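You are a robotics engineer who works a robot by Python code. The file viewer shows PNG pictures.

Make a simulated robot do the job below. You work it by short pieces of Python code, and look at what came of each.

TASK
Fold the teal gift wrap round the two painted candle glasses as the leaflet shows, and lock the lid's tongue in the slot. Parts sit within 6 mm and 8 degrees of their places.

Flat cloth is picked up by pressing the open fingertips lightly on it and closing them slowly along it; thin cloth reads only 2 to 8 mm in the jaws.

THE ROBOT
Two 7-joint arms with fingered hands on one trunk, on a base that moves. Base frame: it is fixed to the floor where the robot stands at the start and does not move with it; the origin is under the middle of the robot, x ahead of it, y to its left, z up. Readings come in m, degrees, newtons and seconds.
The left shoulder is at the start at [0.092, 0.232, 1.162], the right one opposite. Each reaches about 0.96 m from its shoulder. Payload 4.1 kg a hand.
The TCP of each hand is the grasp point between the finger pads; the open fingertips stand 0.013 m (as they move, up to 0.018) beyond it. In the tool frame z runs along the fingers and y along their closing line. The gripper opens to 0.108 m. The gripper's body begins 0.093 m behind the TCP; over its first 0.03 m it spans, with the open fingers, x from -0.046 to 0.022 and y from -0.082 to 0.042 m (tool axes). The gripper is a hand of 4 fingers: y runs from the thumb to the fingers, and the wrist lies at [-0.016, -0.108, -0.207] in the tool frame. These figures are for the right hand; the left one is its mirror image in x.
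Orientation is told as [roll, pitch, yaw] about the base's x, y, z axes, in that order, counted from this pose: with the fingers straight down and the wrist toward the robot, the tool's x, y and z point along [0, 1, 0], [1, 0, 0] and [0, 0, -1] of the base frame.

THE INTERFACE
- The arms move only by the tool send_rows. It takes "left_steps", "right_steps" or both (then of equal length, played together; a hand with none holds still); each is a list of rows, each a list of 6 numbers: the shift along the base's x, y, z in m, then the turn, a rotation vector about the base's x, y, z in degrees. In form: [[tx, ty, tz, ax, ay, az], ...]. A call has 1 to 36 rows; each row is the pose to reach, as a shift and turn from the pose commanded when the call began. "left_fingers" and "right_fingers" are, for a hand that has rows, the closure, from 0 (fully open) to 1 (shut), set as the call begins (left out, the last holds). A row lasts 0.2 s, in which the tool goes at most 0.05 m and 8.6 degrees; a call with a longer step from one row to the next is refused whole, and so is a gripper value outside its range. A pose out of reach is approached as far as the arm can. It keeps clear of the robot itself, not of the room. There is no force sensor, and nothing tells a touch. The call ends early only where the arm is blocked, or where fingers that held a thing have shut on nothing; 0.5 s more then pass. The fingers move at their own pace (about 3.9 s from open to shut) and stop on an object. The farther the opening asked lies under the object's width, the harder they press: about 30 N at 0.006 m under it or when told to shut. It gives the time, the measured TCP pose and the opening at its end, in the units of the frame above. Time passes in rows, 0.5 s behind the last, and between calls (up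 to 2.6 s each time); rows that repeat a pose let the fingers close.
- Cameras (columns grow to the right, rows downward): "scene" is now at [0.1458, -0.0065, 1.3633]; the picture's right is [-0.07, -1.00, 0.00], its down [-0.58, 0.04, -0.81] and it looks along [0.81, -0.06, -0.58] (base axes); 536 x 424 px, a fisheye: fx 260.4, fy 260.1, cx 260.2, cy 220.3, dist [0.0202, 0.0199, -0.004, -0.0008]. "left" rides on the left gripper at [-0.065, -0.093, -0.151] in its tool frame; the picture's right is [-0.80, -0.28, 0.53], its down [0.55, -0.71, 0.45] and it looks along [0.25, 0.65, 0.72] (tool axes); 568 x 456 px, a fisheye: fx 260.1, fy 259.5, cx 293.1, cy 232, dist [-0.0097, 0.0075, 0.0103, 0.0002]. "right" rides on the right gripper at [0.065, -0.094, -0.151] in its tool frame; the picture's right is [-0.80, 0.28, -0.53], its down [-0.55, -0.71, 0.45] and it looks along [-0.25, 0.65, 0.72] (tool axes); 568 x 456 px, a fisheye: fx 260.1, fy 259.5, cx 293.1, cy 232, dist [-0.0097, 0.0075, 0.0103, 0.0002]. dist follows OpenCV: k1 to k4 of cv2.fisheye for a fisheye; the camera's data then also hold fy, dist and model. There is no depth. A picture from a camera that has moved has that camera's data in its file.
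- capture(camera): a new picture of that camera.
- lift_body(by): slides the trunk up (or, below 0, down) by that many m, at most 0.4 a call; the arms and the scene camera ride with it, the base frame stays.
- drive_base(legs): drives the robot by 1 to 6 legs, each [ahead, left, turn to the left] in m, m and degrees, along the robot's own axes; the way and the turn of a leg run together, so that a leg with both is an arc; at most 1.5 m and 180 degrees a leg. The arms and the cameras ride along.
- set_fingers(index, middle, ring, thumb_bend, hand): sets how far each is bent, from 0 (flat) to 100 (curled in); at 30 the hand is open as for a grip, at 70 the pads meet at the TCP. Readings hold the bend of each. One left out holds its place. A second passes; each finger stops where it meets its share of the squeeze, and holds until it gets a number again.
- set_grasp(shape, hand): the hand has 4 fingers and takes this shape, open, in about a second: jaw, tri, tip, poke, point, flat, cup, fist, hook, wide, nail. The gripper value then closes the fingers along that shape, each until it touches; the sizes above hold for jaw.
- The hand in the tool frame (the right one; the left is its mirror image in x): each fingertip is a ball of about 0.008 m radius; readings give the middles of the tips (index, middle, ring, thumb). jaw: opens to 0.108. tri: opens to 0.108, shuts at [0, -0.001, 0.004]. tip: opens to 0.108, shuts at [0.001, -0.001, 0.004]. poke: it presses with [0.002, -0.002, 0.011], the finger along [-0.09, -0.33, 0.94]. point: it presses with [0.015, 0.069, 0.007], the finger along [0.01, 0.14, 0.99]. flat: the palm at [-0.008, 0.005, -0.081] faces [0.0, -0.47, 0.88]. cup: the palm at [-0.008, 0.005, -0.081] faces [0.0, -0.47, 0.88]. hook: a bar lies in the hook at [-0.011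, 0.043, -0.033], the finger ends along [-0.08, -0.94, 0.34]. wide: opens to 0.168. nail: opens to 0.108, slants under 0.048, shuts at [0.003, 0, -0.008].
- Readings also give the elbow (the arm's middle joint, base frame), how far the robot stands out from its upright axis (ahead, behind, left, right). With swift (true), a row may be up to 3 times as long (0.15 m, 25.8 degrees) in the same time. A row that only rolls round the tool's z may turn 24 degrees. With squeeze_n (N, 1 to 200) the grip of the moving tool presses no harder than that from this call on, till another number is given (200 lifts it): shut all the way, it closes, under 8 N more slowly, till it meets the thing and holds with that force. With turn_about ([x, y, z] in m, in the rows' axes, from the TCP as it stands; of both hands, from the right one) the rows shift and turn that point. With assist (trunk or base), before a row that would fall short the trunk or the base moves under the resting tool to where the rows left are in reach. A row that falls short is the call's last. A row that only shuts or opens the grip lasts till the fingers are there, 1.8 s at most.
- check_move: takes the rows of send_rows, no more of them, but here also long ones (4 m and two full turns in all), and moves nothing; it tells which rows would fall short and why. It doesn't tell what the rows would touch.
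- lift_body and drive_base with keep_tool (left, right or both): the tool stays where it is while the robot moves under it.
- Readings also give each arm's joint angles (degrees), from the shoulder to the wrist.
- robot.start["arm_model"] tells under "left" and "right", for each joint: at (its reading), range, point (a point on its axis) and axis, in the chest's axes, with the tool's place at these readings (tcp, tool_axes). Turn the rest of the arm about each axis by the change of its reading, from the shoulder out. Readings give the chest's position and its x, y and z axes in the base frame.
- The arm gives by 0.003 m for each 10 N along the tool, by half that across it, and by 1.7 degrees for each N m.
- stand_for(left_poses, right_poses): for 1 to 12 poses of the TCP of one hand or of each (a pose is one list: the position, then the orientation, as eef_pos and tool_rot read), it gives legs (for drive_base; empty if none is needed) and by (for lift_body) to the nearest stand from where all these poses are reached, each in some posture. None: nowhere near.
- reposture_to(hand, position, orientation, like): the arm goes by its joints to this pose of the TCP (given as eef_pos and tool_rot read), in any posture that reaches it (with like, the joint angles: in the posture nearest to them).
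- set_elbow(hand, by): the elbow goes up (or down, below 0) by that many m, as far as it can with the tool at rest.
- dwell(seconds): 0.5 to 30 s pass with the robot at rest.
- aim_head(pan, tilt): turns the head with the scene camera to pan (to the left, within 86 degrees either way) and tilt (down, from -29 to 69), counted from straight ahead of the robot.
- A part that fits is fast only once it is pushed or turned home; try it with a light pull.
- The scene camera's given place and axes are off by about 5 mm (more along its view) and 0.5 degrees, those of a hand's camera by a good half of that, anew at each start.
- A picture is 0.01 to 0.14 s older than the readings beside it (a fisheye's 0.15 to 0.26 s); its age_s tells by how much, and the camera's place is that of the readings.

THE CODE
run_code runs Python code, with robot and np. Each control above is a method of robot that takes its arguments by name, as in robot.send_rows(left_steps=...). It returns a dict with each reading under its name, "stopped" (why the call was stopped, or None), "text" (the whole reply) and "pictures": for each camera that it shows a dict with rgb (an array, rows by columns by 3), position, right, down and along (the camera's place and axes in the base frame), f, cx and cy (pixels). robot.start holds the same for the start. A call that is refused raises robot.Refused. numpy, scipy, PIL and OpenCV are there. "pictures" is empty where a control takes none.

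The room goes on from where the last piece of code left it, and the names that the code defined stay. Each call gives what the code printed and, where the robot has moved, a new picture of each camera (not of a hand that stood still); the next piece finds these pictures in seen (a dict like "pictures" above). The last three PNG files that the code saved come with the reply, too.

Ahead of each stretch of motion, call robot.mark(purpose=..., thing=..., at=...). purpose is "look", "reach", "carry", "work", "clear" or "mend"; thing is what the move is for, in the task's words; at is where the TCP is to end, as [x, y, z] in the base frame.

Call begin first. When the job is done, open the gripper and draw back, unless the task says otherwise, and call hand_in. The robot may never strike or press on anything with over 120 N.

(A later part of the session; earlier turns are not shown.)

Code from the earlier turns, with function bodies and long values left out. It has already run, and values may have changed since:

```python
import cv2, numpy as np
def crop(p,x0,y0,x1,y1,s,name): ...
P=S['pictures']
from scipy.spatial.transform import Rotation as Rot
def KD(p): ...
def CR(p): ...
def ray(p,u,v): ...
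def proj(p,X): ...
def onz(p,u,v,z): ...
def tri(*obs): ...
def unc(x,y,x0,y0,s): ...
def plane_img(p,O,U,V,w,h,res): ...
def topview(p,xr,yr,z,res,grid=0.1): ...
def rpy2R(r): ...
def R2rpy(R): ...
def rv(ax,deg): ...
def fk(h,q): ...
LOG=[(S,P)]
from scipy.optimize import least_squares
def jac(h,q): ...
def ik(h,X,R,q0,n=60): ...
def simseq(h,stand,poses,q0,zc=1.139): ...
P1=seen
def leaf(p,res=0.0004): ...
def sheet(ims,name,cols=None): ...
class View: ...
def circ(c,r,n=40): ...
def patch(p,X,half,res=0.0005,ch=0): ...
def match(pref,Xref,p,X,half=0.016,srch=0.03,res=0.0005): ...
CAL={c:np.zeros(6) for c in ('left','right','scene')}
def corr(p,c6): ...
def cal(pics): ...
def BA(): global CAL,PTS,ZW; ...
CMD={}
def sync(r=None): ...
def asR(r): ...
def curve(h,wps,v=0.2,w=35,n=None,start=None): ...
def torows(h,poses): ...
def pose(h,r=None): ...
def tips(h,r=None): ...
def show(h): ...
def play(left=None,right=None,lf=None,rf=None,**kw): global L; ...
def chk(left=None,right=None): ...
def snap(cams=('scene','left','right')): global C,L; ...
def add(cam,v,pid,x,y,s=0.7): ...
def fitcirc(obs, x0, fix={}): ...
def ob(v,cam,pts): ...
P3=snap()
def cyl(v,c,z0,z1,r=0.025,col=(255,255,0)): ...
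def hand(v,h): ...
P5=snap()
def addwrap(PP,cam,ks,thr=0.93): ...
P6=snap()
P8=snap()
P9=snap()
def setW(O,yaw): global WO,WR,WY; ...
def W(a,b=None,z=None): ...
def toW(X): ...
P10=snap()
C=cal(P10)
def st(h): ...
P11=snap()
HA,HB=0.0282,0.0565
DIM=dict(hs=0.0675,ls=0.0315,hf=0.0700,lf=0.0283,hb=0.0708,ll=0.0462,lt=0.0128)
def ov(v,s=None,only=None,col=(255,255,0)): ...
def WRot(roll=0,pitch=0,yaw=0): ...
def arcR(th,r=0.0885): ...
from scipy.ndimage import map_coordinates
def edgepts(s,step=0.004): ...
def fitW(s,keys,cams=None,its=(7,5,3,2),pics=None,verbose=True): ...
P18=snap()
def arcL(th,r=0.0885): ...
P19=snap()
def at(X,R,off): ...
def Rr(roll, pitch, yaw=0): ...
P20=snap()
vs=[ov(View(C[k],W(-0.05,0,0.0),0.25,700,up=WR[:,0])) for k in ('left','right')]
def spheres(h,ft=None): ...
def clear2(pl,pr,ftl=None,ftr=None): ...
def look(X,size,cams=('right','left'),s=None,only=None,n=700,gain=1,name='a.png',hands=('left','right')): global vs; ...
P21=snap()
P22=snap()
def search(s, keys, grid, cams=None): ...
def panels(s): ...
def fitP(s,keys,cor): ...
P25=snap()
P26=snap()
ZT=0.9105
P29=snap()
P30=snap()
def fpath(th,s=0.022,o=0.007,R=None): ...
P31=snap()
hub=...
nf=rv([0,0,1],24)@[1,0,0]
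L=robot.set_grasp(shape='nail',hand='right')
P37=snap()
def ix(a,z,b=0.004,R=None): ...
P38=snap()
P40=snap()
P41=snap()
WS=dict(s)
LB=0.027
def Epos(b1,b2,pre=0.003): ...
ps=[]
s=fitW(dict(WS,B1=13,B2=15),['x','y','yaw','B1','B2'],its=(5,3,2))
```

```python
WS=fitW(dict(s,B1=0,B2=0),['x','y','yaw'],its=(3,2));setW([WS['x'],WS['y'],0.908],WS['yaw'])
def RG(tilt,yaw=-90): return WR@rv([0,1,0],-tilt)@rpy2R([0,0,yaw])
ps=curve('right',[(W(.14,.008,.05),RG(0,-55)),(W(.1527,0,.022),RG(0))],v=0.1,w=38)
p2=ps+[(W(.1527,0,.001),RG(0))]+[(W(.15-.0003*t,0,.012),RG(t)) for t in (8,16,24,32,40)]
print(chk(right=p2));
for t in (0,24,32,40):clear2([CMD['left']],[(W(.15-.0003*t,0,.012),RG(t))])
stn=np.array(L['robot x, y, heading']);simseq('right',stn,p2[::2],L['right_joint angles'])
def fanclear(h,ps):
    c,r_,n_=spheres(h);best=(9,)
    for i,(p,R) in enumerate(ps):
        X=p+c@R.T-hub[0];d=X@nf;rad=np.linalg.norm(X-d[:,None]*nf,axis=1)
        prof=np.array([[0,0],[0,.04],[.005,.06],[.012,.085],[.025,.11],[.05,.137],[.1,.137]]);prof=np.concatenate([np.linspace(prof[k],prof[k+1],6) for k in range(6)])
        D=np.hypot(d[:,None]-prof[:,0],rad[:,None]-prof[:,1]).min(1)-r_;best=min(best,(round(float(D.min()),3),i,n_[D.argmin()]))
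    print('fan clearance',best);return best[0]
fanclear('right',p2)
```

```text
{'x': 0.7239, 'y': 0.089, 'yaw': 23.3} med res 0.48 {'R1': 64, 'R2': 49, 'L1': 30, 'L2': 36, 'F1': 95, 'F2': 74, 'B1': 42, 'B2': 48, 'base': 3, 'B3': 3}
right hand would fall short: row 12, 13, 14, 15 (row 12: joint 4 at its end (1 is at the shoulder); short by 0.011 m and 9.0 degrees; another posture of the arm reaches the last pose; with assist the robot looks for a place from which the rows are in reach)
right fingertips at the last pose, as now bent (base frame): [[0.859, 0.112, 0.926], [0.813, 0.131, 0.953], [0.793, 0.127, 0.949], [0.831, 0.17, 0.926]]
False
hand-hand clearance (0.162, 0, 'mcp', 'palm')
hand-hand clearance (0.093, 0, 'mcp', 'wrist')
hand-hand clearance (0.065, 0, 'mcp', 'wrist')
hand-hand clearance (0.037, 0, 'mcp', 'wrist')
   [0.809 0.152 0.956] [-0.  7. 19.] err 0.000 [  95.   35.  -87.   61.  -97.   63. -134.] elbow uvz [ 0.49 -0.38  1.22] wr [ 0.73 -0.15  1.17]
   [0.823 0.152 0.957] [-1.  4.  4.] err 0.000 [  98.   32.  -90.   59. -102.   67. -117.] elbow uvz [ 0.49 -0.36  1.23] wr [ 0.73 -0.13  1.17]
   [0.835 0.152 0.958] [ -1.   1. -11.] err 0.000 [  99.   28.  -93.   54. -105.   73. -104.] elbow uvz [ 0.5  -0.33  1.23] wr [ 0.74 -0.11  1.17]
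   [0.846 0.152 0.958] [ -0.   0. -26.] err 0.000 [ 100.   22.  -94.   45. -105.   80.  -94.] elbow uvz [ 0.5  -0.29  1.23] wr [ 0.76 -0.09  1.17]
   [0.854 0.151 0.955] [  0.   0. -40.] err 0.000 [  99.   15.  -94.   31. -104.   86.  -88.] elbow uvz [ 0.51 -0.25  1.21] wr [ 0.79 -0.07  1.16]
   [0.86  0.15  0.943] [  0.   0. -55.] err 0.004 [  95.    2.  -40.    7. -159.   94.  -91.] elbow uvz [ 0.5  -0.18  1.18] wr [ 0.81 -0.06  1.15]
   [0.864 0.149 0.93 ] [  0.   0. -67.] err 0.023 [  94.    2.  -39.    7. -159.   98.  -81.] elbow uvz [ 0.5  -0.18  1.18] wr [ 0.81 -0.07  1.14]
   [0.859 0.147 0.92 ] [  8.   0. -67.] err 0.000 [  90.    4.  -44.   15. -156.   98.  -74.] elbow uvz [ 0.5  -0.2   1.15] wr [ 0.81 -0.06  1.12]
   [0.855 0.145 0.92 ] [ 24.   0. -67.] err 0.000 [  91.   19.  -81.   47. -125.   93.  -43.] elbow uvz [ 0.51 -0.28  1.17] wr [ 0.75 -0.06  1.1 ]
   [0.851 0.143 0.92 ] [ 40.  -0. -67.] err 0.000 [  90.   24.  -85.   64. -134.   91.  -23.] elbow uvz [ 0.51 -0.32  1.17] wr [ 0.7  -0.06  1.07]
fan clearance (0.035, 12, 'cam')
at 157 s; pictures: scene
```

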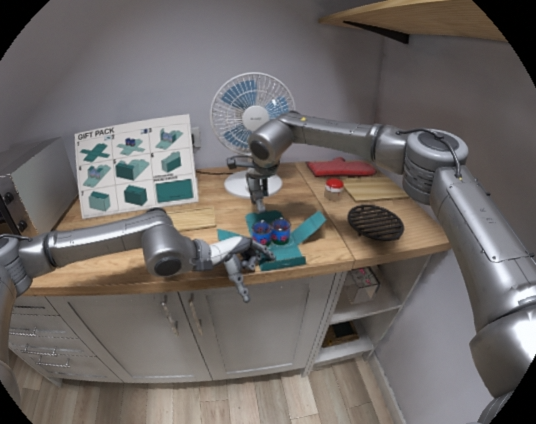

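```python
pc=C['right']
print('gl',toW(fitcirc([(pc,*uv) for uv in[(185,415),(196,394),(222,384),(250,392),(265,416),(255,443),(225,454),(196,441)]],[.72,.12,.967,.024],{3:(.024,.0002)})[:3]))
print('gr',toW(fitcirc([(pc,*uv) for uv in[(263,435),(275,412),(297,405),(318,415),(327,437),(320,454)]],[.72,.08,.967,.024],{3:(.024,.0002),2:(.968,.001)})[:3]))
robot.mark(purpose='reach',thing="lid's tongue",at=list(W(.1527,0,.001)))
off=CMD['left'][0]-pose('left')[0];Rl=CMD['left'][1]
L=robot.drive_base(legs=[[0.07,0,0]],keep_tool='both');print(L['text'].split('time_s')[0],L['robot x, y, heading']);st('left');st('right')
CMD['right']=pose('right');show('left')
P44=snap();WS=fitW(WS,['x','y','yaw']);setW([WS['x'],WS['y'],0.908],WS['yaw'])
ps=curve('right',[(W(.14,.008,.05),RG(0,-55)),(W(.1527,0,.02),RG(0))],v=0.1,w=38)
fanclear('right',ps)
if chk(right=ps+[(W(.1527,0,.0),RG(0))]):play(right=ps,rf=0.62)
st('right');P45=snap();s=fitW(WS,['x','y','yaw']);sR=fitW(s,['x','y','yaw'],['right'],its=(3,2));look([.15,0,.01],.12,s=s,only='B',cams=('right','scene'),gain=1.3)
```

```text
gl [0.0005 0.033  0.0568]
gr [ 0.0022 -0.0138  0.0612]
 [0.1304, 0.0052, 15.3]
left TCP w [-112.9   56.8   -0.4] tips w [[-70.9, 18.6, 10.1], [-99.0, 92.2, 35.1], [-89.1, 108.8, 32.8], [-155.1, 98.0, -19.9]] tool [[-0.0005, 0.0576, 0.0036], [0.01, -0.0036, -0.051], [0.0268, -0.0071, -0.06], [0.0069, -0.0617, 0.0021]]
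right TCP w [99.5 26.8 48.2] tips w [[133.0, 26.5, 51.8], [103.0, 16.7, 99.4], [99.8, -0.5, 108.9], [69.1, 25.7, 61.4]] tool [[-0.0002, 0.0326, -0.0083], [-0.0099, -0.0037, -0.0512], [-0.0271, -0.0082, -0.0602], [-0.0012, -0.032, -0.0088]]
left t 158.9 [0.5977 0.0965 0.9076] [-33.0, -13.2, -16.6] err mm [-0.4  1.4  5.3] w 0.0988 bend [33.0, 93.0, 95.0, 32.0] q [59.6, 54.2, -62.7, 122.4, -125.6, 35.9, -115.4] elbow v,z 0.40 1.06 stopped None
{'x': 0.7211, 'y': 0.0882, 'yaw': 23.0} med res 0.38 {'R1': 65, 'R2': 51, 'L1': 39, 'L2': 40, 'F1': 95, 'F2': 73, 'B1': 40, 'B2': 49, 'base': 4, 'B3': 3}
fan clearance (0.038, 12, 'cam')
right t 162.6 [0.8597 0.1475 0.9285] [-0.1, -0.2, -67.1] err mm [-2.  -0.3  0.5] w 0.0421 bend [62.0, 93.0, 95.0, 30.0] q [98.9, 14.9, -95.4, 36.7, -98.8, 102.0, -60.5] elbow v,z -0.26 1.20 stopped None
right TCP w [150.8   0.4  20.5] tips w [[151.7, -27.1, 28.9], [141.0, 4.3, 70.7], [123.5, 8.9, 80.0], [149.6, 29.2, 29.3]] tool [[0.001, 0.0276, -0.0083], [-0.0099, -0.0037, -0.0502], [-0.0274, -0.0082, -0.0595], [-0.0012, -0.0287, -0.0089]]
{'x': 0.7206, 'y': 0.0873, 'yaw': 21.9} med res 0.43 {'R1': 52, 'R2': 40, 'L1': 31, 'L2': 21, 'F1': 105, 'F2': 79, 'B1': 30, 'B2': 48, 'B3': 6}
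{'x': 0.725, 'y': 0.0875, 'yaw': 22.4} med res 0.15 {'L1': 19, 'F1': 16, 'F2': 5, 'B1': 16, 'B2': 14, 'B3': 5}
at 163 s; pictures: scene, right, a.png
```

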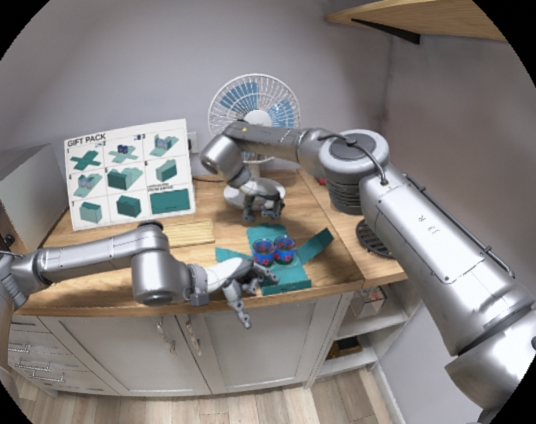

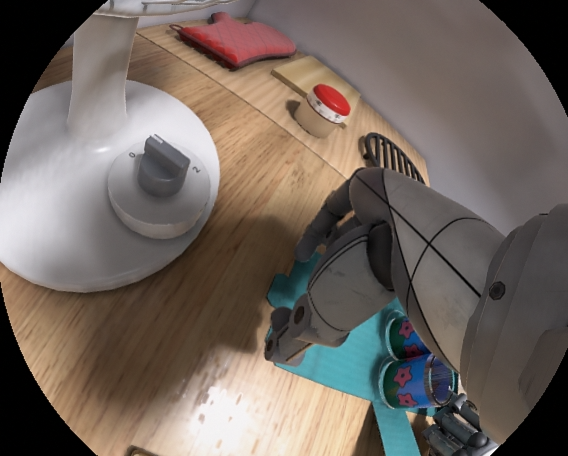

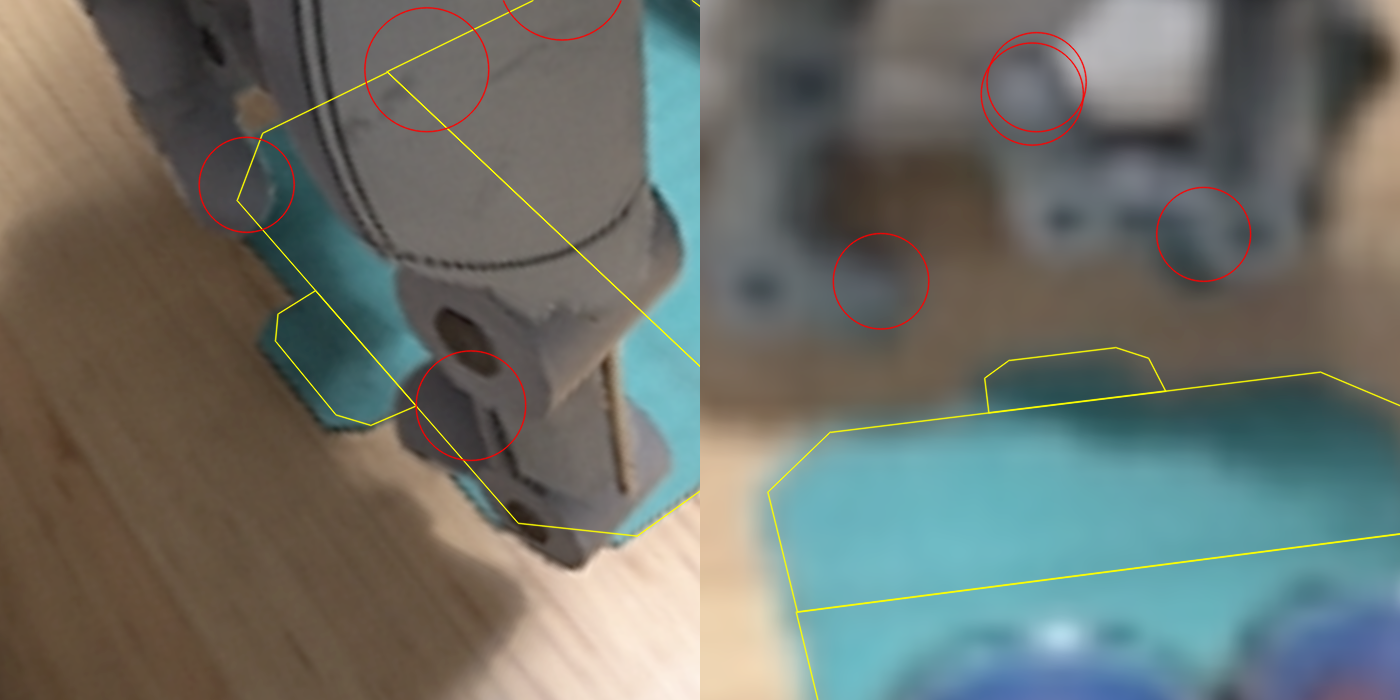

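```python
MT={}
for h in('left','right'):
    Ps=[];Rs=[]
    for r,pp in LOG:
        if h in pp: p,R=pose(h,r);Ps.append((pp[h]['position']-p)@R);Rs.append(R.T@CR(pp[h]))
    MT[h]=(np.mean(Ps,0),Rot.from_matrix(Rs).mean().as_matrix());print(h,MT[h][0]*1000,np.std(Ps,0)*1000,len(Ps))
def tied(h,r,p):
    t,R=pose(h,r);q=dict(p);q['position']=t+R@MT[h][0];q['right'],q['down'],q['along']=(R@MT[h][1]).T;q2=corr(q,CAL[h]);q2['raw']=p;return q2
def rd(PP): return [r for r,pp in LOG if pp is PP][0]
ims=[];VV=[]
for h,PPs in(('right',(P3,P18,P31,P41,P37,P10)),('left',(P1,P18,P26,P20,P19,P))):
    for PP in PPs:
        r=rd(PP);t=tips(h,r)[0];v=View(tied(h,r,PP[h]),t,0.04,330,up=-pose(h,r)[1][:,2],gain=1.4);v.dot(t,(255,0,0),0.007);ims.append(v.im);VV.append(v)
sheet(ims,'a.png',3)
```

```text
left [ -64.7466  -93.2929 -150.7322] [0.846 0.789 0.756] 47
right [  64.4124  -93.2757 -150.3353] [0.798  1.1448 0.8308] 47
at 163 s; pictures: a.png
```

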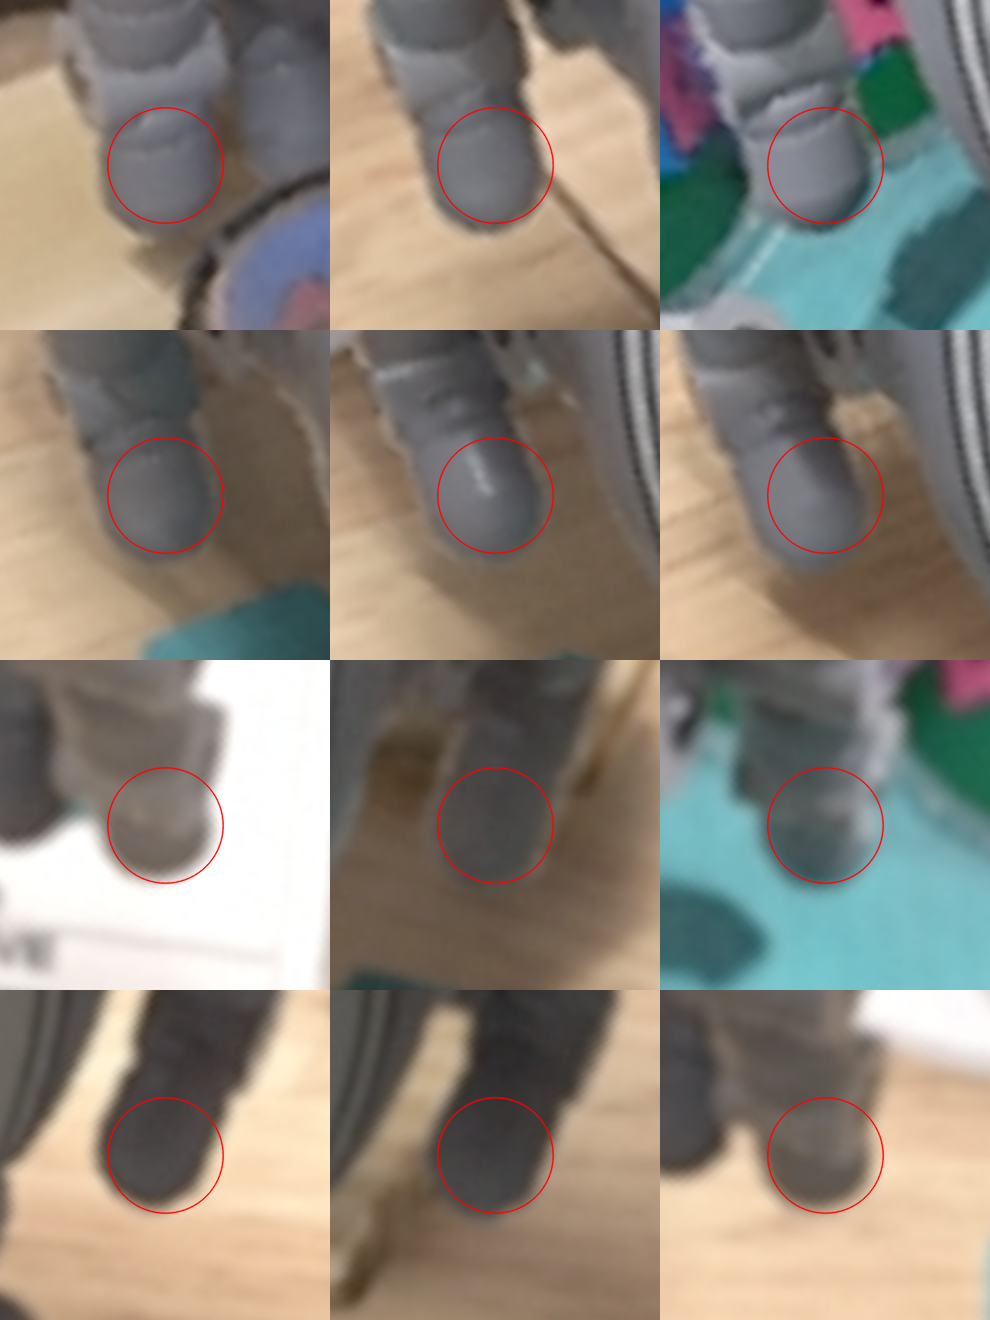

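```python
def edgemeas(s,p,rng=3):
    A,T,N,K=edgepts(s)
    uv=proj(p,A);t=proj(p,A+T*1e-4)-uv;t/=np.linalg.norm(t,axis=1)[:,None];n=np.c_[-t[:,1],t[:,0]];n*=np.sign(((proj(p,A+N*1e-4)-uv)*n).sum(1))[:,None]
    ds=np.arange(-rng-2,rng+2.01,0.25);Q=uv[:,None]+n[:,None]*ds[None,:,None]
    I=np.stack([map_coordinates(p['rgb'][...,k].astype(float),[Q[...,1],Q[...,0]],order=1) for k in range(3)],-1)
    teal=(I[...,0]<0.72*I[...,1])&(abs(I[...,2]-I[...,1])<0.25*I[...,1])&(I[...,1]>22);wood=(I[...,0]>=I[...,1]*1.0)&(I[...,0]>I[...,2]*1.15)&(I[...,0]>45)&(I[...,1]>0.6*I[...,0])|(I.min(-1)>235)
    ii=[];tg=[]
    for i in range(len(A)):
        ok=np.where(teal[i,:-16]&wood[i,16:])[0]
        if not len(ok):continue
        g=I[i,ok+16,0]-I[i,ok,0];j=ok[np.argmax(g)];seg=I[i,j:j+17,0];fr=np.clip((seg-seg[0])/max(seg[-1]-seg[0],1),0,1)
        ii.append(i);tg.append(uv[i]+n[i]*(ds[j]+4*(1-(fr[1:]+fr[:-1]).mean()/2)))
    ii=np.array(ii,int);return A[ii],np.array(tg).reshape(-1,2),n[ii],K[ii],N[ii]
def fused(c,r,p):
    if c=='scene':return p
    t,R=pose(c,r);q=dict(p);q['position']=0.5*(p['position']+t+R@MT[c][0]);q['right'],q['down'],q['along']=Rot.from_matrix([R@MT[c][1],CR(p)]).mean().as_matrix().T;return q
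f0=dict(x=.7400,y=.0943,yaw=15.4,R1=0,R2=0,L1=0,L2=0,F1=0,F2=0,B1=0,B2=0,B3=0);f1=dict(f0,R1=43,R2=-3,L1=31,L2=-9)
STS=[([P,P1,P5,P6,P8,P9,P10,P11],f0,'RLFB'),([P18],dict(f0,x=.7355,y=.1045,yaw=16.65,R1=43),'LFB'),([P20,P21,P22],dict(f1,x=.7359,y=.088,yaw=14.2),'FB'),
 ([P25,P26],dict(f1,x=.7403,y=.0909,yaw=18.2),'FB'),([P29,P30],dict(f1,x=.7318,y=.089,yaw=17.9),'FB'),([P37,P38],dict(f1,x=.7228,y=.0892,yaw=23.5,F2=91),'FB'),
 ([P40,P41],dict(f1,x=.7193,y=.0873,yaw=22.7,F2=91),'FB'),([P44,P45],dict(f1,x=.7215,y=.088,yaw=22.7,F2=91),'FB')]
MM=[]
for si,(PPs,s0,use) in enumerate(STS):
    for PP in PPs:
        for c in('left','right','scene'):
            if si==0 and c!='right' and PP is not P and PP is not P1 and PP is not P10:continue
            q=fused(c,rd(PP),PP[c]);A,tg,n,K,N=edgemeas(s0,corr(q,CAL[c]),4)
            m=np.array([k[0] in use and k!='B3' and not(k=='F2' and s0['F2']) for k in K],bool)
            if m.sum()<8:continue
            A=A.copy();A[((q['position']-A)*N).sum(1)>0,2]-=0.001
            loc=(A[m]-[s0['x'],s0['y'],ZT])@rv([0,0,1],s0['yaw']);MM.append((si,c,q,loc,tg[m],n[m]))
TP=[]
for k,(v,xy) in enumerate(zip(VV,[(155,180),(156,180),(150,175),(155,177),(162,175),(152,185),(154,164),(155,168),(158,168),(152,162),(150,166),(154,164)])):
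    h='right' if k<6 else 'left';PP=((P3,P18,P31,P41,P37,P10)+(P1,P18,P26,P20,P19,P))[k];q=dict(PP[h]);q['position']=MT[h][0];q['right'],q['down'],q['along']=MT[h][1].T
    TP.append((h,q,np.array(rd(PP)[h+'_fingertips'][0]),np.array(v.obs(*xy)[1:])))
cn=['left','right','scene'];nM=len(MM);nS=len(STS)
def f(x):
    c=x[:18].reshape(3,6);nz=x[18:18+6*nM].reshape(-1,6);ss=x[18+6*nM:-1].reshape(-1,3);r=[]
    for j,(si,cam,q,loc,tg,n) in enumerate(MM):
        s0=STS[si][1];X=loc@rv([0,0,1],s0['yaw']+np.degrees(ss[si,2])).T+[s0['x']+ss[si,0],s0['y']+ss[si,1],ZT+x[-1]]
        r.append(((proj(corr(q,c[cn.index(cam)]+nz[j]),X)-tg)*n).sum(1)/1.2)
    for h,q,X,uv in TP:r.append((proj(corr(q,c[cn.index(h)]),X)-uv)/0.8)
    r+=[(c[:2]/([.002]*3+[.004]*3)).ravel(),c[2]/[.004,.004,.007,.008,.008,.008],(nz/([.0007]*3+[.0013]*3)).ravel(),[(x[-1]-0.0005)/0.001]]
    return np.concatenate(r)
sol=least_squares(f,np.r_[np.concatenate([CAL[c] for c in cn]),np.zeros(6*nM+3*nS+1)],loss='soft_l1',x_scale=0.001,max_nfev=12)
print(nM,np.median(abs(sol.fun)),'dz',sol.x[-1])
for i,c in enumerate(cn):print(c,CAL[c][:3]*1000,np.degrees(CAL[c][3:]),'->',sol.x[6*i:6*i+3]*1000,np.degrees(sol.x[6*i+3:6*i+6]))
print(sol.x[18+6*nM:-1].reshape(-1,3)*1000);print(np.std(sol.x[18:18+6*nM].reshape(-1,6),0)*1000)
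```

```text
56 0.19608441478104716 dz 0.0007959305482608538
left [-0.8929  0.6889 -0.4247] [-0.039   0.1947 -0.0451] -> [-0.783  -1.2431 -1.873 ] [-0.1846  0.3397 -0.2005]
right [ 1.6798 -2.3674  1.3416] [ 0.0444 -0.2783  0.2476] -> [ 2.9843 -1.8535  0.417 ] [ 0.0928 -0.2029  0.2562]
scene [-2.7417  7.8897  3.4735] [-0.047   0.0476  0.1449] -> [-4.533  -2.6375  4.3217] [-0.8251  0.2896  0.052 ]
[[ 0.1554 -1.6252 -0.5967]
 [-0.8419 -1.3885 -1.1794]
 [-0.5003 -1.9169  0.3246]
 [-0.1453 -1.2393  2.3791]
 [-0.0165 -0.3669  7.1939]
 [ 1.5949 -1.0974  3.2097]
 [ 1.5349 -0.6909  4.9202]
 [ 1.3483 -1.0176  0.2355]]
[0.3752 0.4802 0.5375 0.5622 0.4498 0.4094]
at 163 s; pictures: none, as the robot has not moved
```

```python
CAL={c:sol.x[6*i:6*i+6].copy() for i,c in enumerate(cn)};ZT=0.911
def cal(pics): r=rd(pics);out={}; [out.__setitem__(k,dict(corr(fused(k,r,p),CAL[k]),raw=p)) for k,p in pics.items()];return out
C=cal(P45);WS=fitW(dict(WS,B3=4),['x','y','yaw'])
C['right']=tied('right',L,P45['right']);setW([WS['x'],WS['y'],0.908],WS['yaw'])
look([.15,0,.01],.12,s=WS,only='B',cams=('right','scene'),gain=1.3);st('right')
A,tg,n,K,N=edgemeas(WS,C['right'],5);m=np.isin(K,['B2','B3'])
r=least_squares(lambda d:((proj(C['right'],A[m]+WR@[d[0]/1e3,d[1]/1e3,0])-tg[m])*n[m]).sum(1),[0,0],loss='soft_l1');print('lid offset in hand camera',r.x,m.sum())
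```

```text
{'x': 0.7213, 'y': 0.0866, 'yaw': 22.3} med res 0.44 {'R1': 52, 'R2': 42, 'L1': 33, 'L2': 17, 'F1': 106, 'F2': 79, 'slot': 7, 'B1': 31, 'B2': 53, 'B3': 10}
right TCP w [151.1   3.9  20.5] tips w [[152.4, -23.7, 28.9], [141.3, 7.7, 70.7], [123.7, 12.0, 80.0], [149.6, 32.6, 29.3]] tool [[0.001, 0.0276, -0.0083], [-0.0099, -0.0037, -0.0502], [-0.0274, -0.0082, -0.0595], [-0.0012, -0.0287, -0.0089]]
lid offset in hand camera [0.4792 0.3614] 19
at 163 s; pictures: a.png
```

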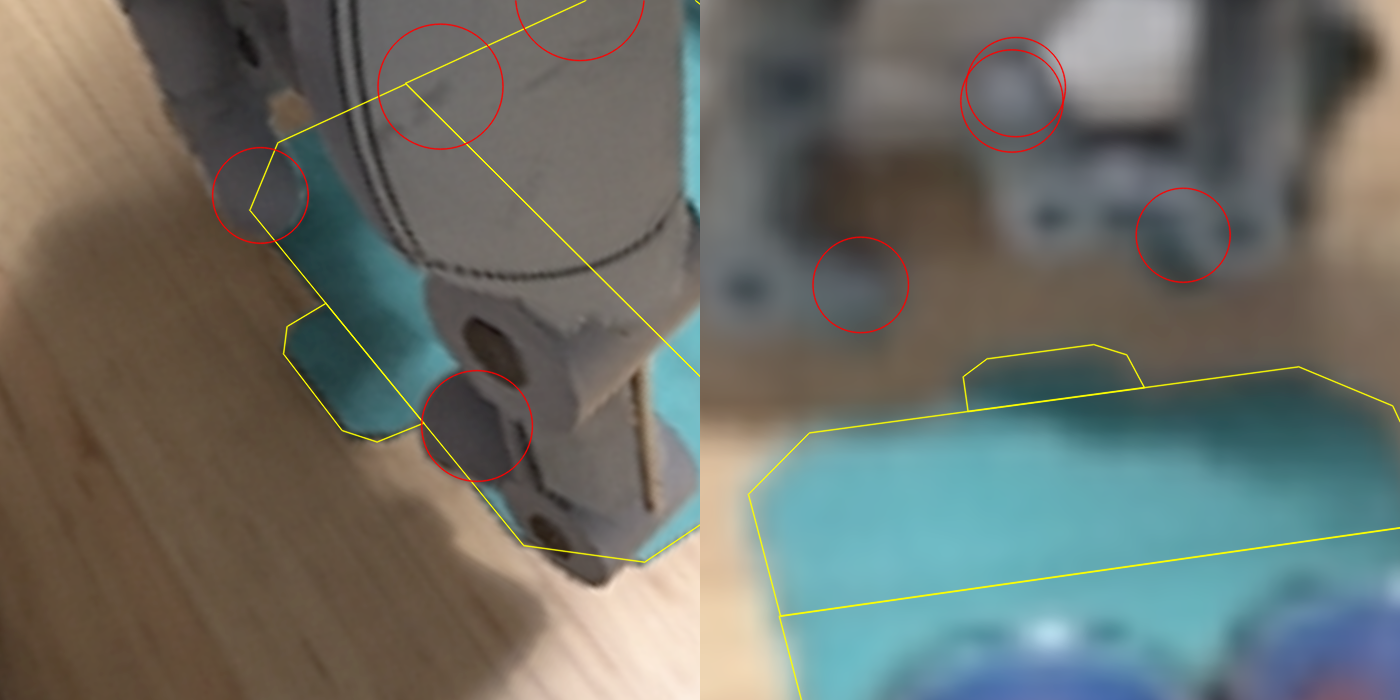

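```python
p,R=CMD['right'];R=rv([0,0,1],-2.5)@R;p=p+WR@[0.0024,-0.004,0]
play(right=curve('right',[(p+[0,0,-0.010],R),(p+[0,0,-0.0195],R)],v=0.04));st('right')
robot.mark(purpose='work',thing="lid's tongue",at=list(W(.143,0,.012)))
play(right=[CMD['right']]*7,rf=0.9,squeeze_n=8);st('right')
P46=snap();C['right']=tied('right',L,P46['right']);look([.15,0,.005],.09,s=WS,only='B',cams=('right','scene'),gain=1.4,hands=())
```

```text
right t 165.8 [0.8657 0.1441 0.9101] [-0.2, -0.3, -69.5] err mm [ 0.3 -1.   1.6] w 0.0421 bend [62.0, 93.0, 95.0, 30.0] q [97.2, 12.8, -95.9, 32.1, -99.1, 101.5, -60.8] elbow v,z -0.25 1.18 stopped None
right TCP w [155.4  -1.5   2.1] tips w [[155.6, -29.1, 10.5], [145.8, 2.7, 52.3], [128.5, 7.8, 61.7], [155.1, 27.2, 10.9]] tool [[0.001, 0.0276, -0.0083], [-0.0099, -0.0037, -0.0502], [-0.0274, -0.0082, -0.0595], [-0.0012, -0.0287, -0.0089]]
right t 168.0 [0.8662 0.1444 0.9096] [-0.3, -0.5, -69.5] err mm [ 0.8 -0.7  1.1] w 0.02 bend [71.0, 100.0, 100.0, 30.0] q [97.1, 12.6, -95.9, 31.8, -99.2, 101.5, -60.9] elbow v,z -0.25 1.19 stopped None
right TCP w [156.   -1.4   1.6] tips w [[157.4, -19.0, 9.8], [146.7, 2.4, 64.8], [129.2, 4.6, 72.7], [157.5, 15.9, 10.1]] tool [[0.0019, 0.0176, -0.0081], [-0.0097, -0.003, -0.0632], [-0.0273, -0.0046, -0.071], [0.001, -0.0173, -0.0087]]
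at 168 s; pictures: scene, right, a.png
```

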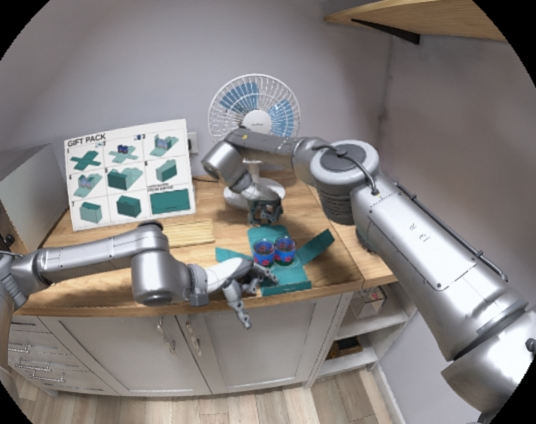

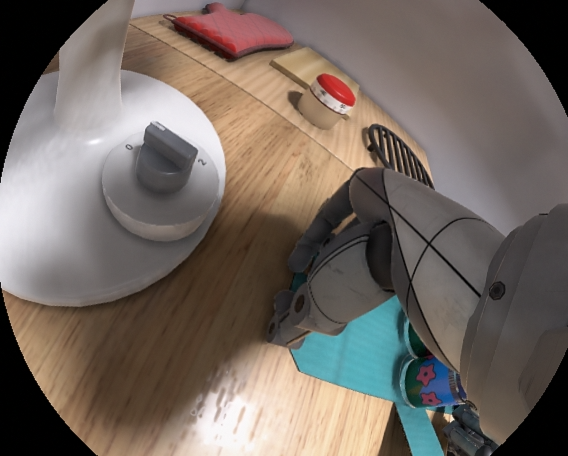

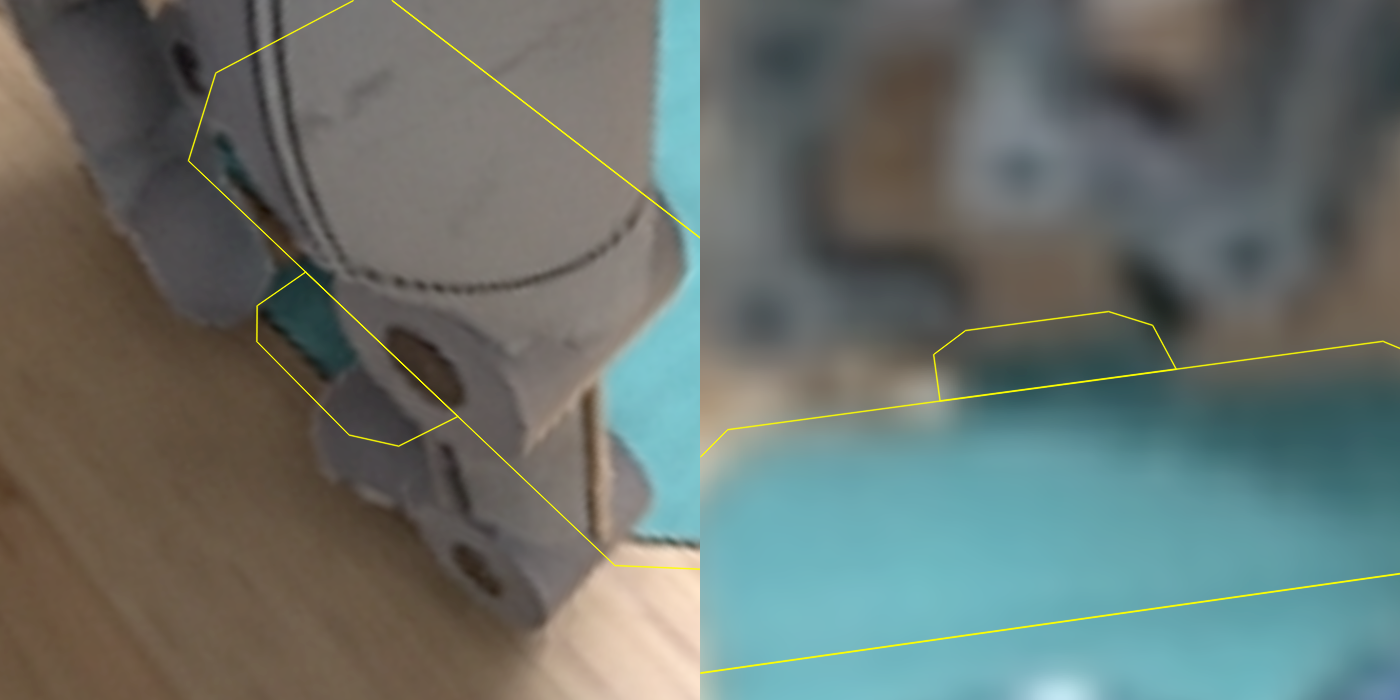

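```python
def reloff(h,ks,s=None,rng=5):
    p=tied(h,L,C[h]['raw']);A,tg,n,K,N=edgemeas(s or WS,p,rng);m=np.isin(K,ks)
    A=A.copy();A[((p['position']-A)*N).sum(1)>0,2]-=0.001
    r=least_squares(lambda d:((proj(p,A[m]+WR@[d[0]/1e3,d[1]/1e3,0])-tg[m])*n[m]).sum(1),[0,0],loss='soft_l1');print('offset in',h,'camera',r.x,m.sum());return r.x/1e3
d=reloff('right',['B2','B3']);C=cal(P46);s=fitW(WS,['x','y','yaw']);print(toW([s['x'],s['y'],.908]));st('left')
```

```text
offset in right camera [-2.7861 -1.8219] 11
{'x': 0.7187, 'y': 0.0854, 'yaw': 21.4} med res 0.39 {'R1': 51, 'R2': 43, 'L1': 35, 'L2': 17, 'F1': 105, 'F2': 75, 'slot': 7, 'B1': 27, 'B2': 47, 'B3': 7}
[-0.0029 -0.0001  0.    ]
left TCP w [-109.1   56.5    1.2] tips w [[-71.0, 22.4, 9.8], [-95.8, 92.6, 36.3], [-86.2, 109.3, 33.8], [-151.8, 96.9, -18.9]] tool [[-0.0001, 0.0516, 0.0047], [0.01, -0.0036, -0.051], [0.0268, -0.0071, -0.06], [0.0069, -0.0617, 0.0021]]
at 168 s; pictures: none, as the robot has not moved
```

```python
WS=dict(s);setW([WS['x'],WS['y'],0.908],WS['yaw'])
p,R=CMD['right'];q=p+WR@[-0.0066,0.0,0]
pl=[(CMD['left'][0]+[0,0,0.0012],CMD['left'][1])]*7
robot.mark(purpose='mend',thing="lid's tongue",at=list(q))
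play(pl,[(p+[0,0,.002],R),(p+[0,0,.004],R),((p+q)/2+[0,0,.004],R),(q+[0,0,.004],R),(q+[0,0,.003],R),(q+[0,0,.001],R),(q,R)],rf=0.67);st('right');st('left')
P47=snap();d=reloff('right',['B2','B3']);C['right']=tied('right',L,P47['right']);look([.15,0,.005],.09,s=WS,only='B',cams=('right','scene'),gain=1.4,hands=())
```

```text
left t 170.0 [0.5989 0.098  0.9094] [-33.3, -13.5, -16.6] err mm [0.8 2.9 5.9] w 0.0989 bend [35.0, 93.0, 95.0, 32.0] q [59.7, 54.3, -62.6, 122.4, -125.5, 35.7, -115.4] elbow v,z 0.40 1.07 stopped None
right t 170.0 [0.86   0.1422 0.9092] [-0.3, -0.5, -69.5] err mm [ 0.8 -0.4  0.7] w 0.0367 bend [64.0, 93.0, 95.0, 30.0] q [97.3, 14.2, -95.8, 35.6, -98.9, 101.9, -58.7] elbow v,z -0.25 1.19 stopped None
right TCP w [152.2   1.2   1.2] tips w [[152.4, -24.7, 9.2], [142.9, 5.7, 53.2], [126.2, 10.4, 61.9], [152.0, 26.7, 9.7]] tool [[0.0005, 0.026, -0.0078], [-0.0097, -0.0039, -0.052], [-0.0265, -0.0082, -0.0606], [-0.0007, -0.0254, -0.0087]]
left TCP w [-107.    55.4    1.4] tips w [[-68.0, 20.5, 10.1], [-94.2, 91.6, 36.7], [-84.8, 108.4, 34.2], [-150.4, 95.2, -18.4]] tool [[-0.0009, 0.0528, 0.0051], [0.01, -0.0036, -0.051], [0.0268, -0.0071, -0.06], [0.0069, -0.0617, 0.0021]]
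offset in right camera [0.4768 0.8616] 12
at 170 s; pictures: scene, right, a.png
```

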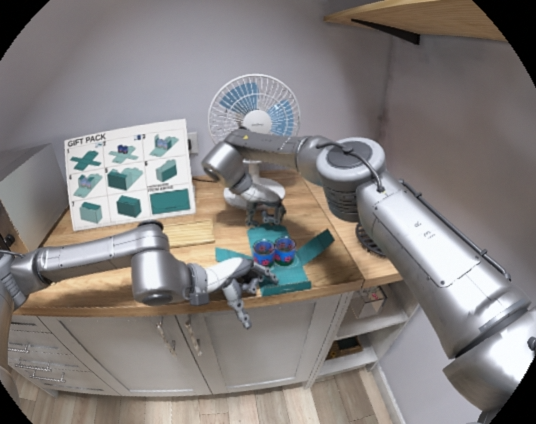

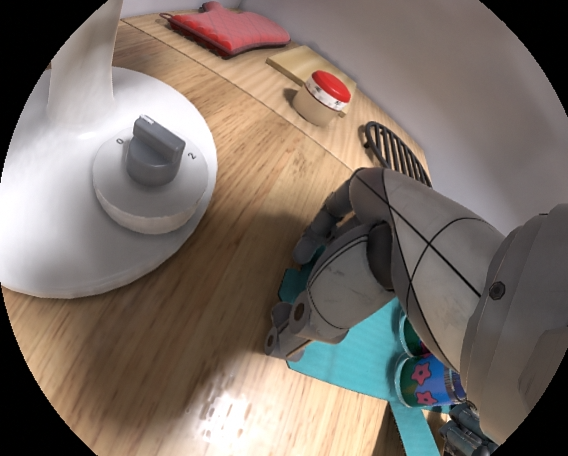

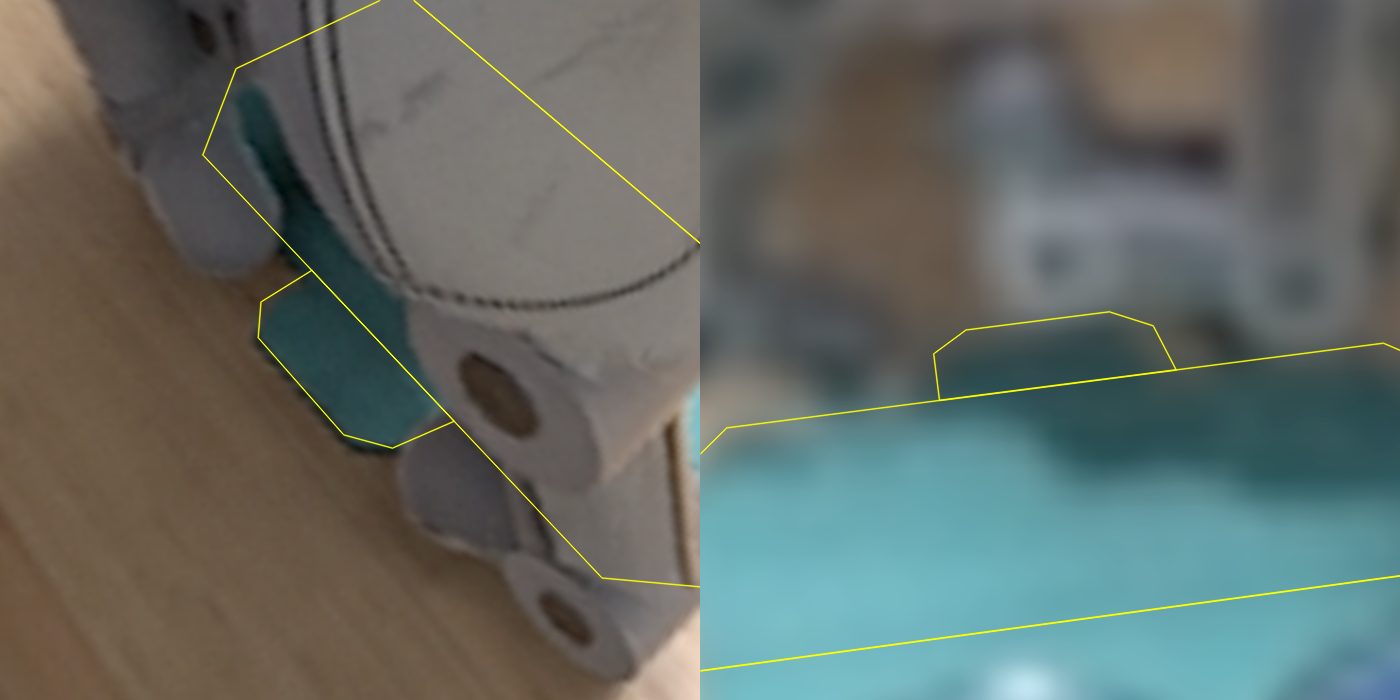

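```python
robot.mark(purpose='work',thing="lid's tongue",at=list(W(.143,0,.012)))
play(right=[CMD['right']]*6,rf=0.9,squeeze_n=8);st('right')
pv=np.array([0.0015,0,0.0]);p,R=CMD['right'];Q0=p+R@pv+[0,0,0.001];RQ=R
def tq(th,r=0.0075,pre=0.002):
    t=np.radians(th);R=rv(WR[:,1],-0.42*th)@RQ;return Q0+WR@[-r*(1-np.cos(t))-pre*min(1,th/50),0,r*np.sin(t)]-R@pv,R
if L['right_width']>0.018:
    ps=[tq(t) for t in (6,18,32,46,60,72,80)]
    if chk(right=ps):play(right=ps)
st('right');P48=snap();s=fitW(dict(WS,B3=75),['x','y','yaw'],its=(3,2));look([.14,0,.008],.1,s=s,only='B',cams=('right','scene','left'),gain=1.4,hands=())
```

```text
right t 172.4 [0.8596 0.1424 0.9094] [-0.1, -0.2, -69.3] err mm [ 0.4 -0.2  0.9] w 0.0229 bend [70.0, 100.0, 100.0, 29.0] q [97.3, 14.3, -95.7, 35.8, -98.8, 101.8, -58.4] elbow v,z -0.25 1.19 stopped None
right TCP w [151.9   1.6   1.4] tips w [[153.4, -17.5, 9.0], [143.7, 4.9, 65.6], [124.1, 7.4, 72.1], [152.2, 20.4, 10.8]] tool [[0.0017, 0.0191, -0.0075], [-0.0084, -0.003, -0.0642], [-0.028, -0.0052, -0.0707], [0.0, -0.0188, -0.0095]]
right t 174.8 [0.8509 0.1406 0.9163] [33.6, 0.6, -69.3] err mm [-1.   0.9  0.2] w 0.0107 bend [72.0, 93.0, 95.0, 29.0] q [100.5, 25.6, -99.8, 74.5, -114.0, 90.7, -12.6] elbow v,z -0.32 1.23 stopped stopped in row 7 (right hand): the held thing left the tool; the commanded pose is now the measured one
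!! resync right
right TCP w [143.2   3.1   8.3] tips w [[140.6, -11.1, 15.6], [107.4, 8.0, 45.0], [87.7, 12.2, 43.3], [139.2, 16.8, 16.9]] tool [[0.0021, 0.0141, -0.0075], [-0.0096, -0.0049, -0.0504], [-0.027, -0.0088, -0.0598], [0.0012, -0.0138, -0.0093]]
{'x': 0.7161, 'y': 0.0859, 'yaw': 21.4} med res 0.29 {'R1': 57, 'R2': 60, 'L1': 14, 'L2': 17, 'F1': 91, 'F2': 75, 'slot': 7, 'B1': 26, 'B2': 27}
at 175 s; pictures: scene, right, a.png
```

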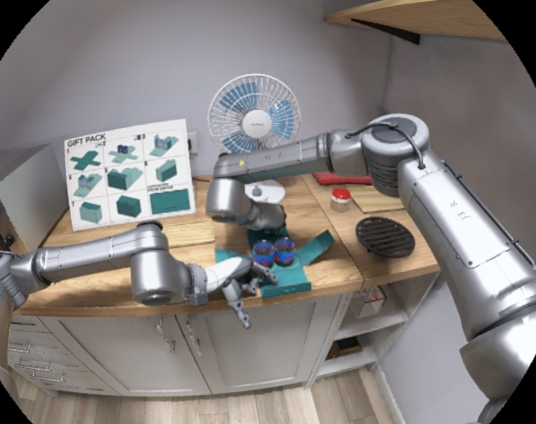

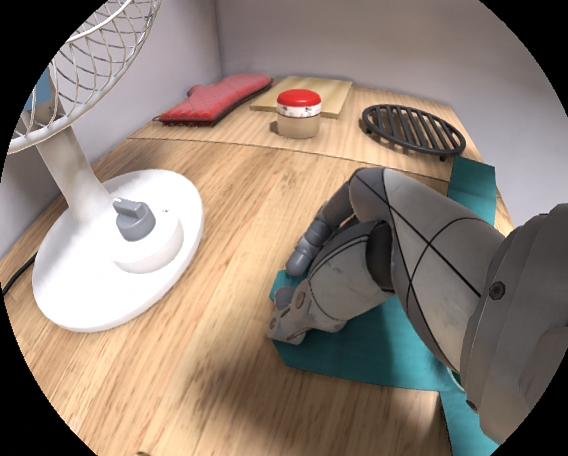

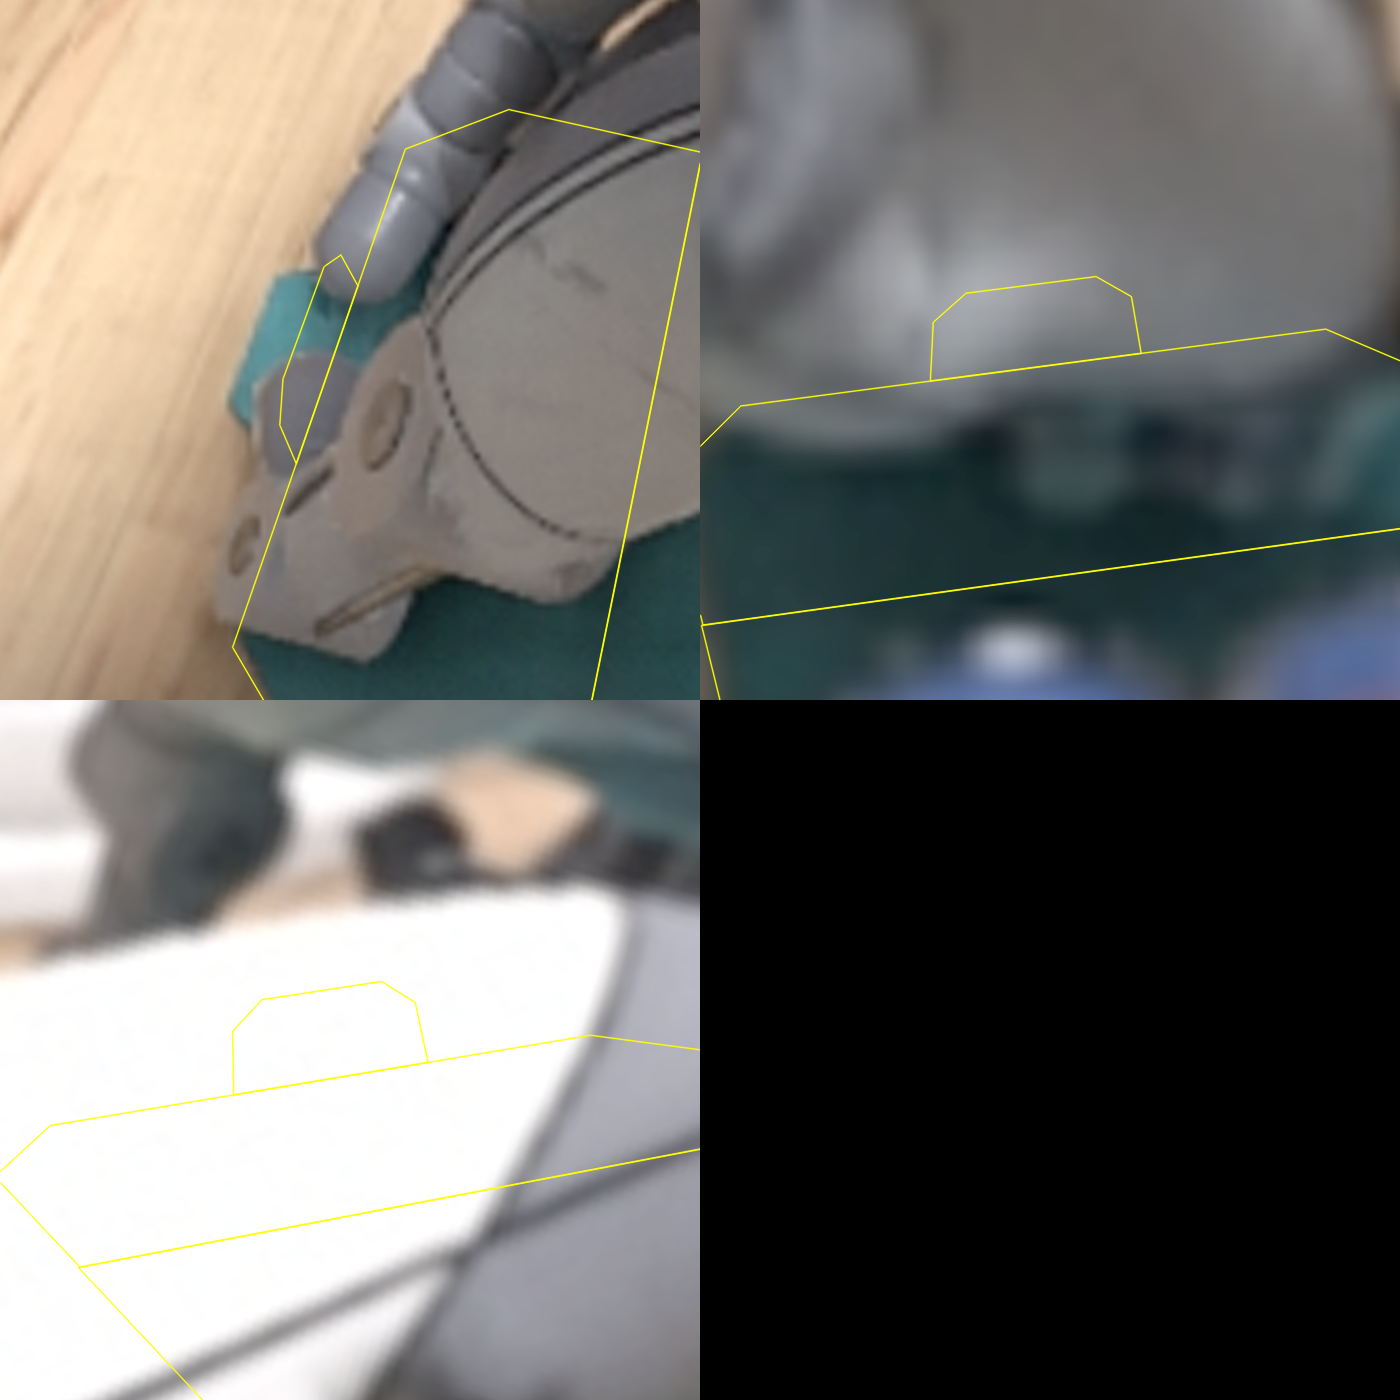

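```python
s=fitP(dict(s,B3=15),['B3'],[(vs[0],'B3',3,(275,275)),(vs[0],'B3',2,(229,398))])
s=fitW(s,['x','y','yaw','B3'],its=(3,2));s2=fitW(s,['B2','B3'],['right'],its=(3,2))
look([.14,0,.008],.1,s=s,only='B',cams=('right',),gain=1.4,hands=('right',))
```

```text
{'B3': 27.0635} [-0.5  0.5  0.1 -1.6]
{'x': 0.7161, 'y': 0.086, 'yaw': 21.4, 'B3': 31.8} med res 0.30 {'R1': 57, 'R2': 60, 'L1': 15, 'L2': 17, 'F1': 91, 'F2': 75, 'slot': 7, 'B1': 26, 'B2': 27, 'B3': 3}
{'B2': 0.9, 'B3': 33.3} med res 0.32 {'R1': 7, 'R2': 16, 'L1': 7, 'B1': 17, 'B2': 10, 'B3': 3}
at 175 s; pictures: a.png
```

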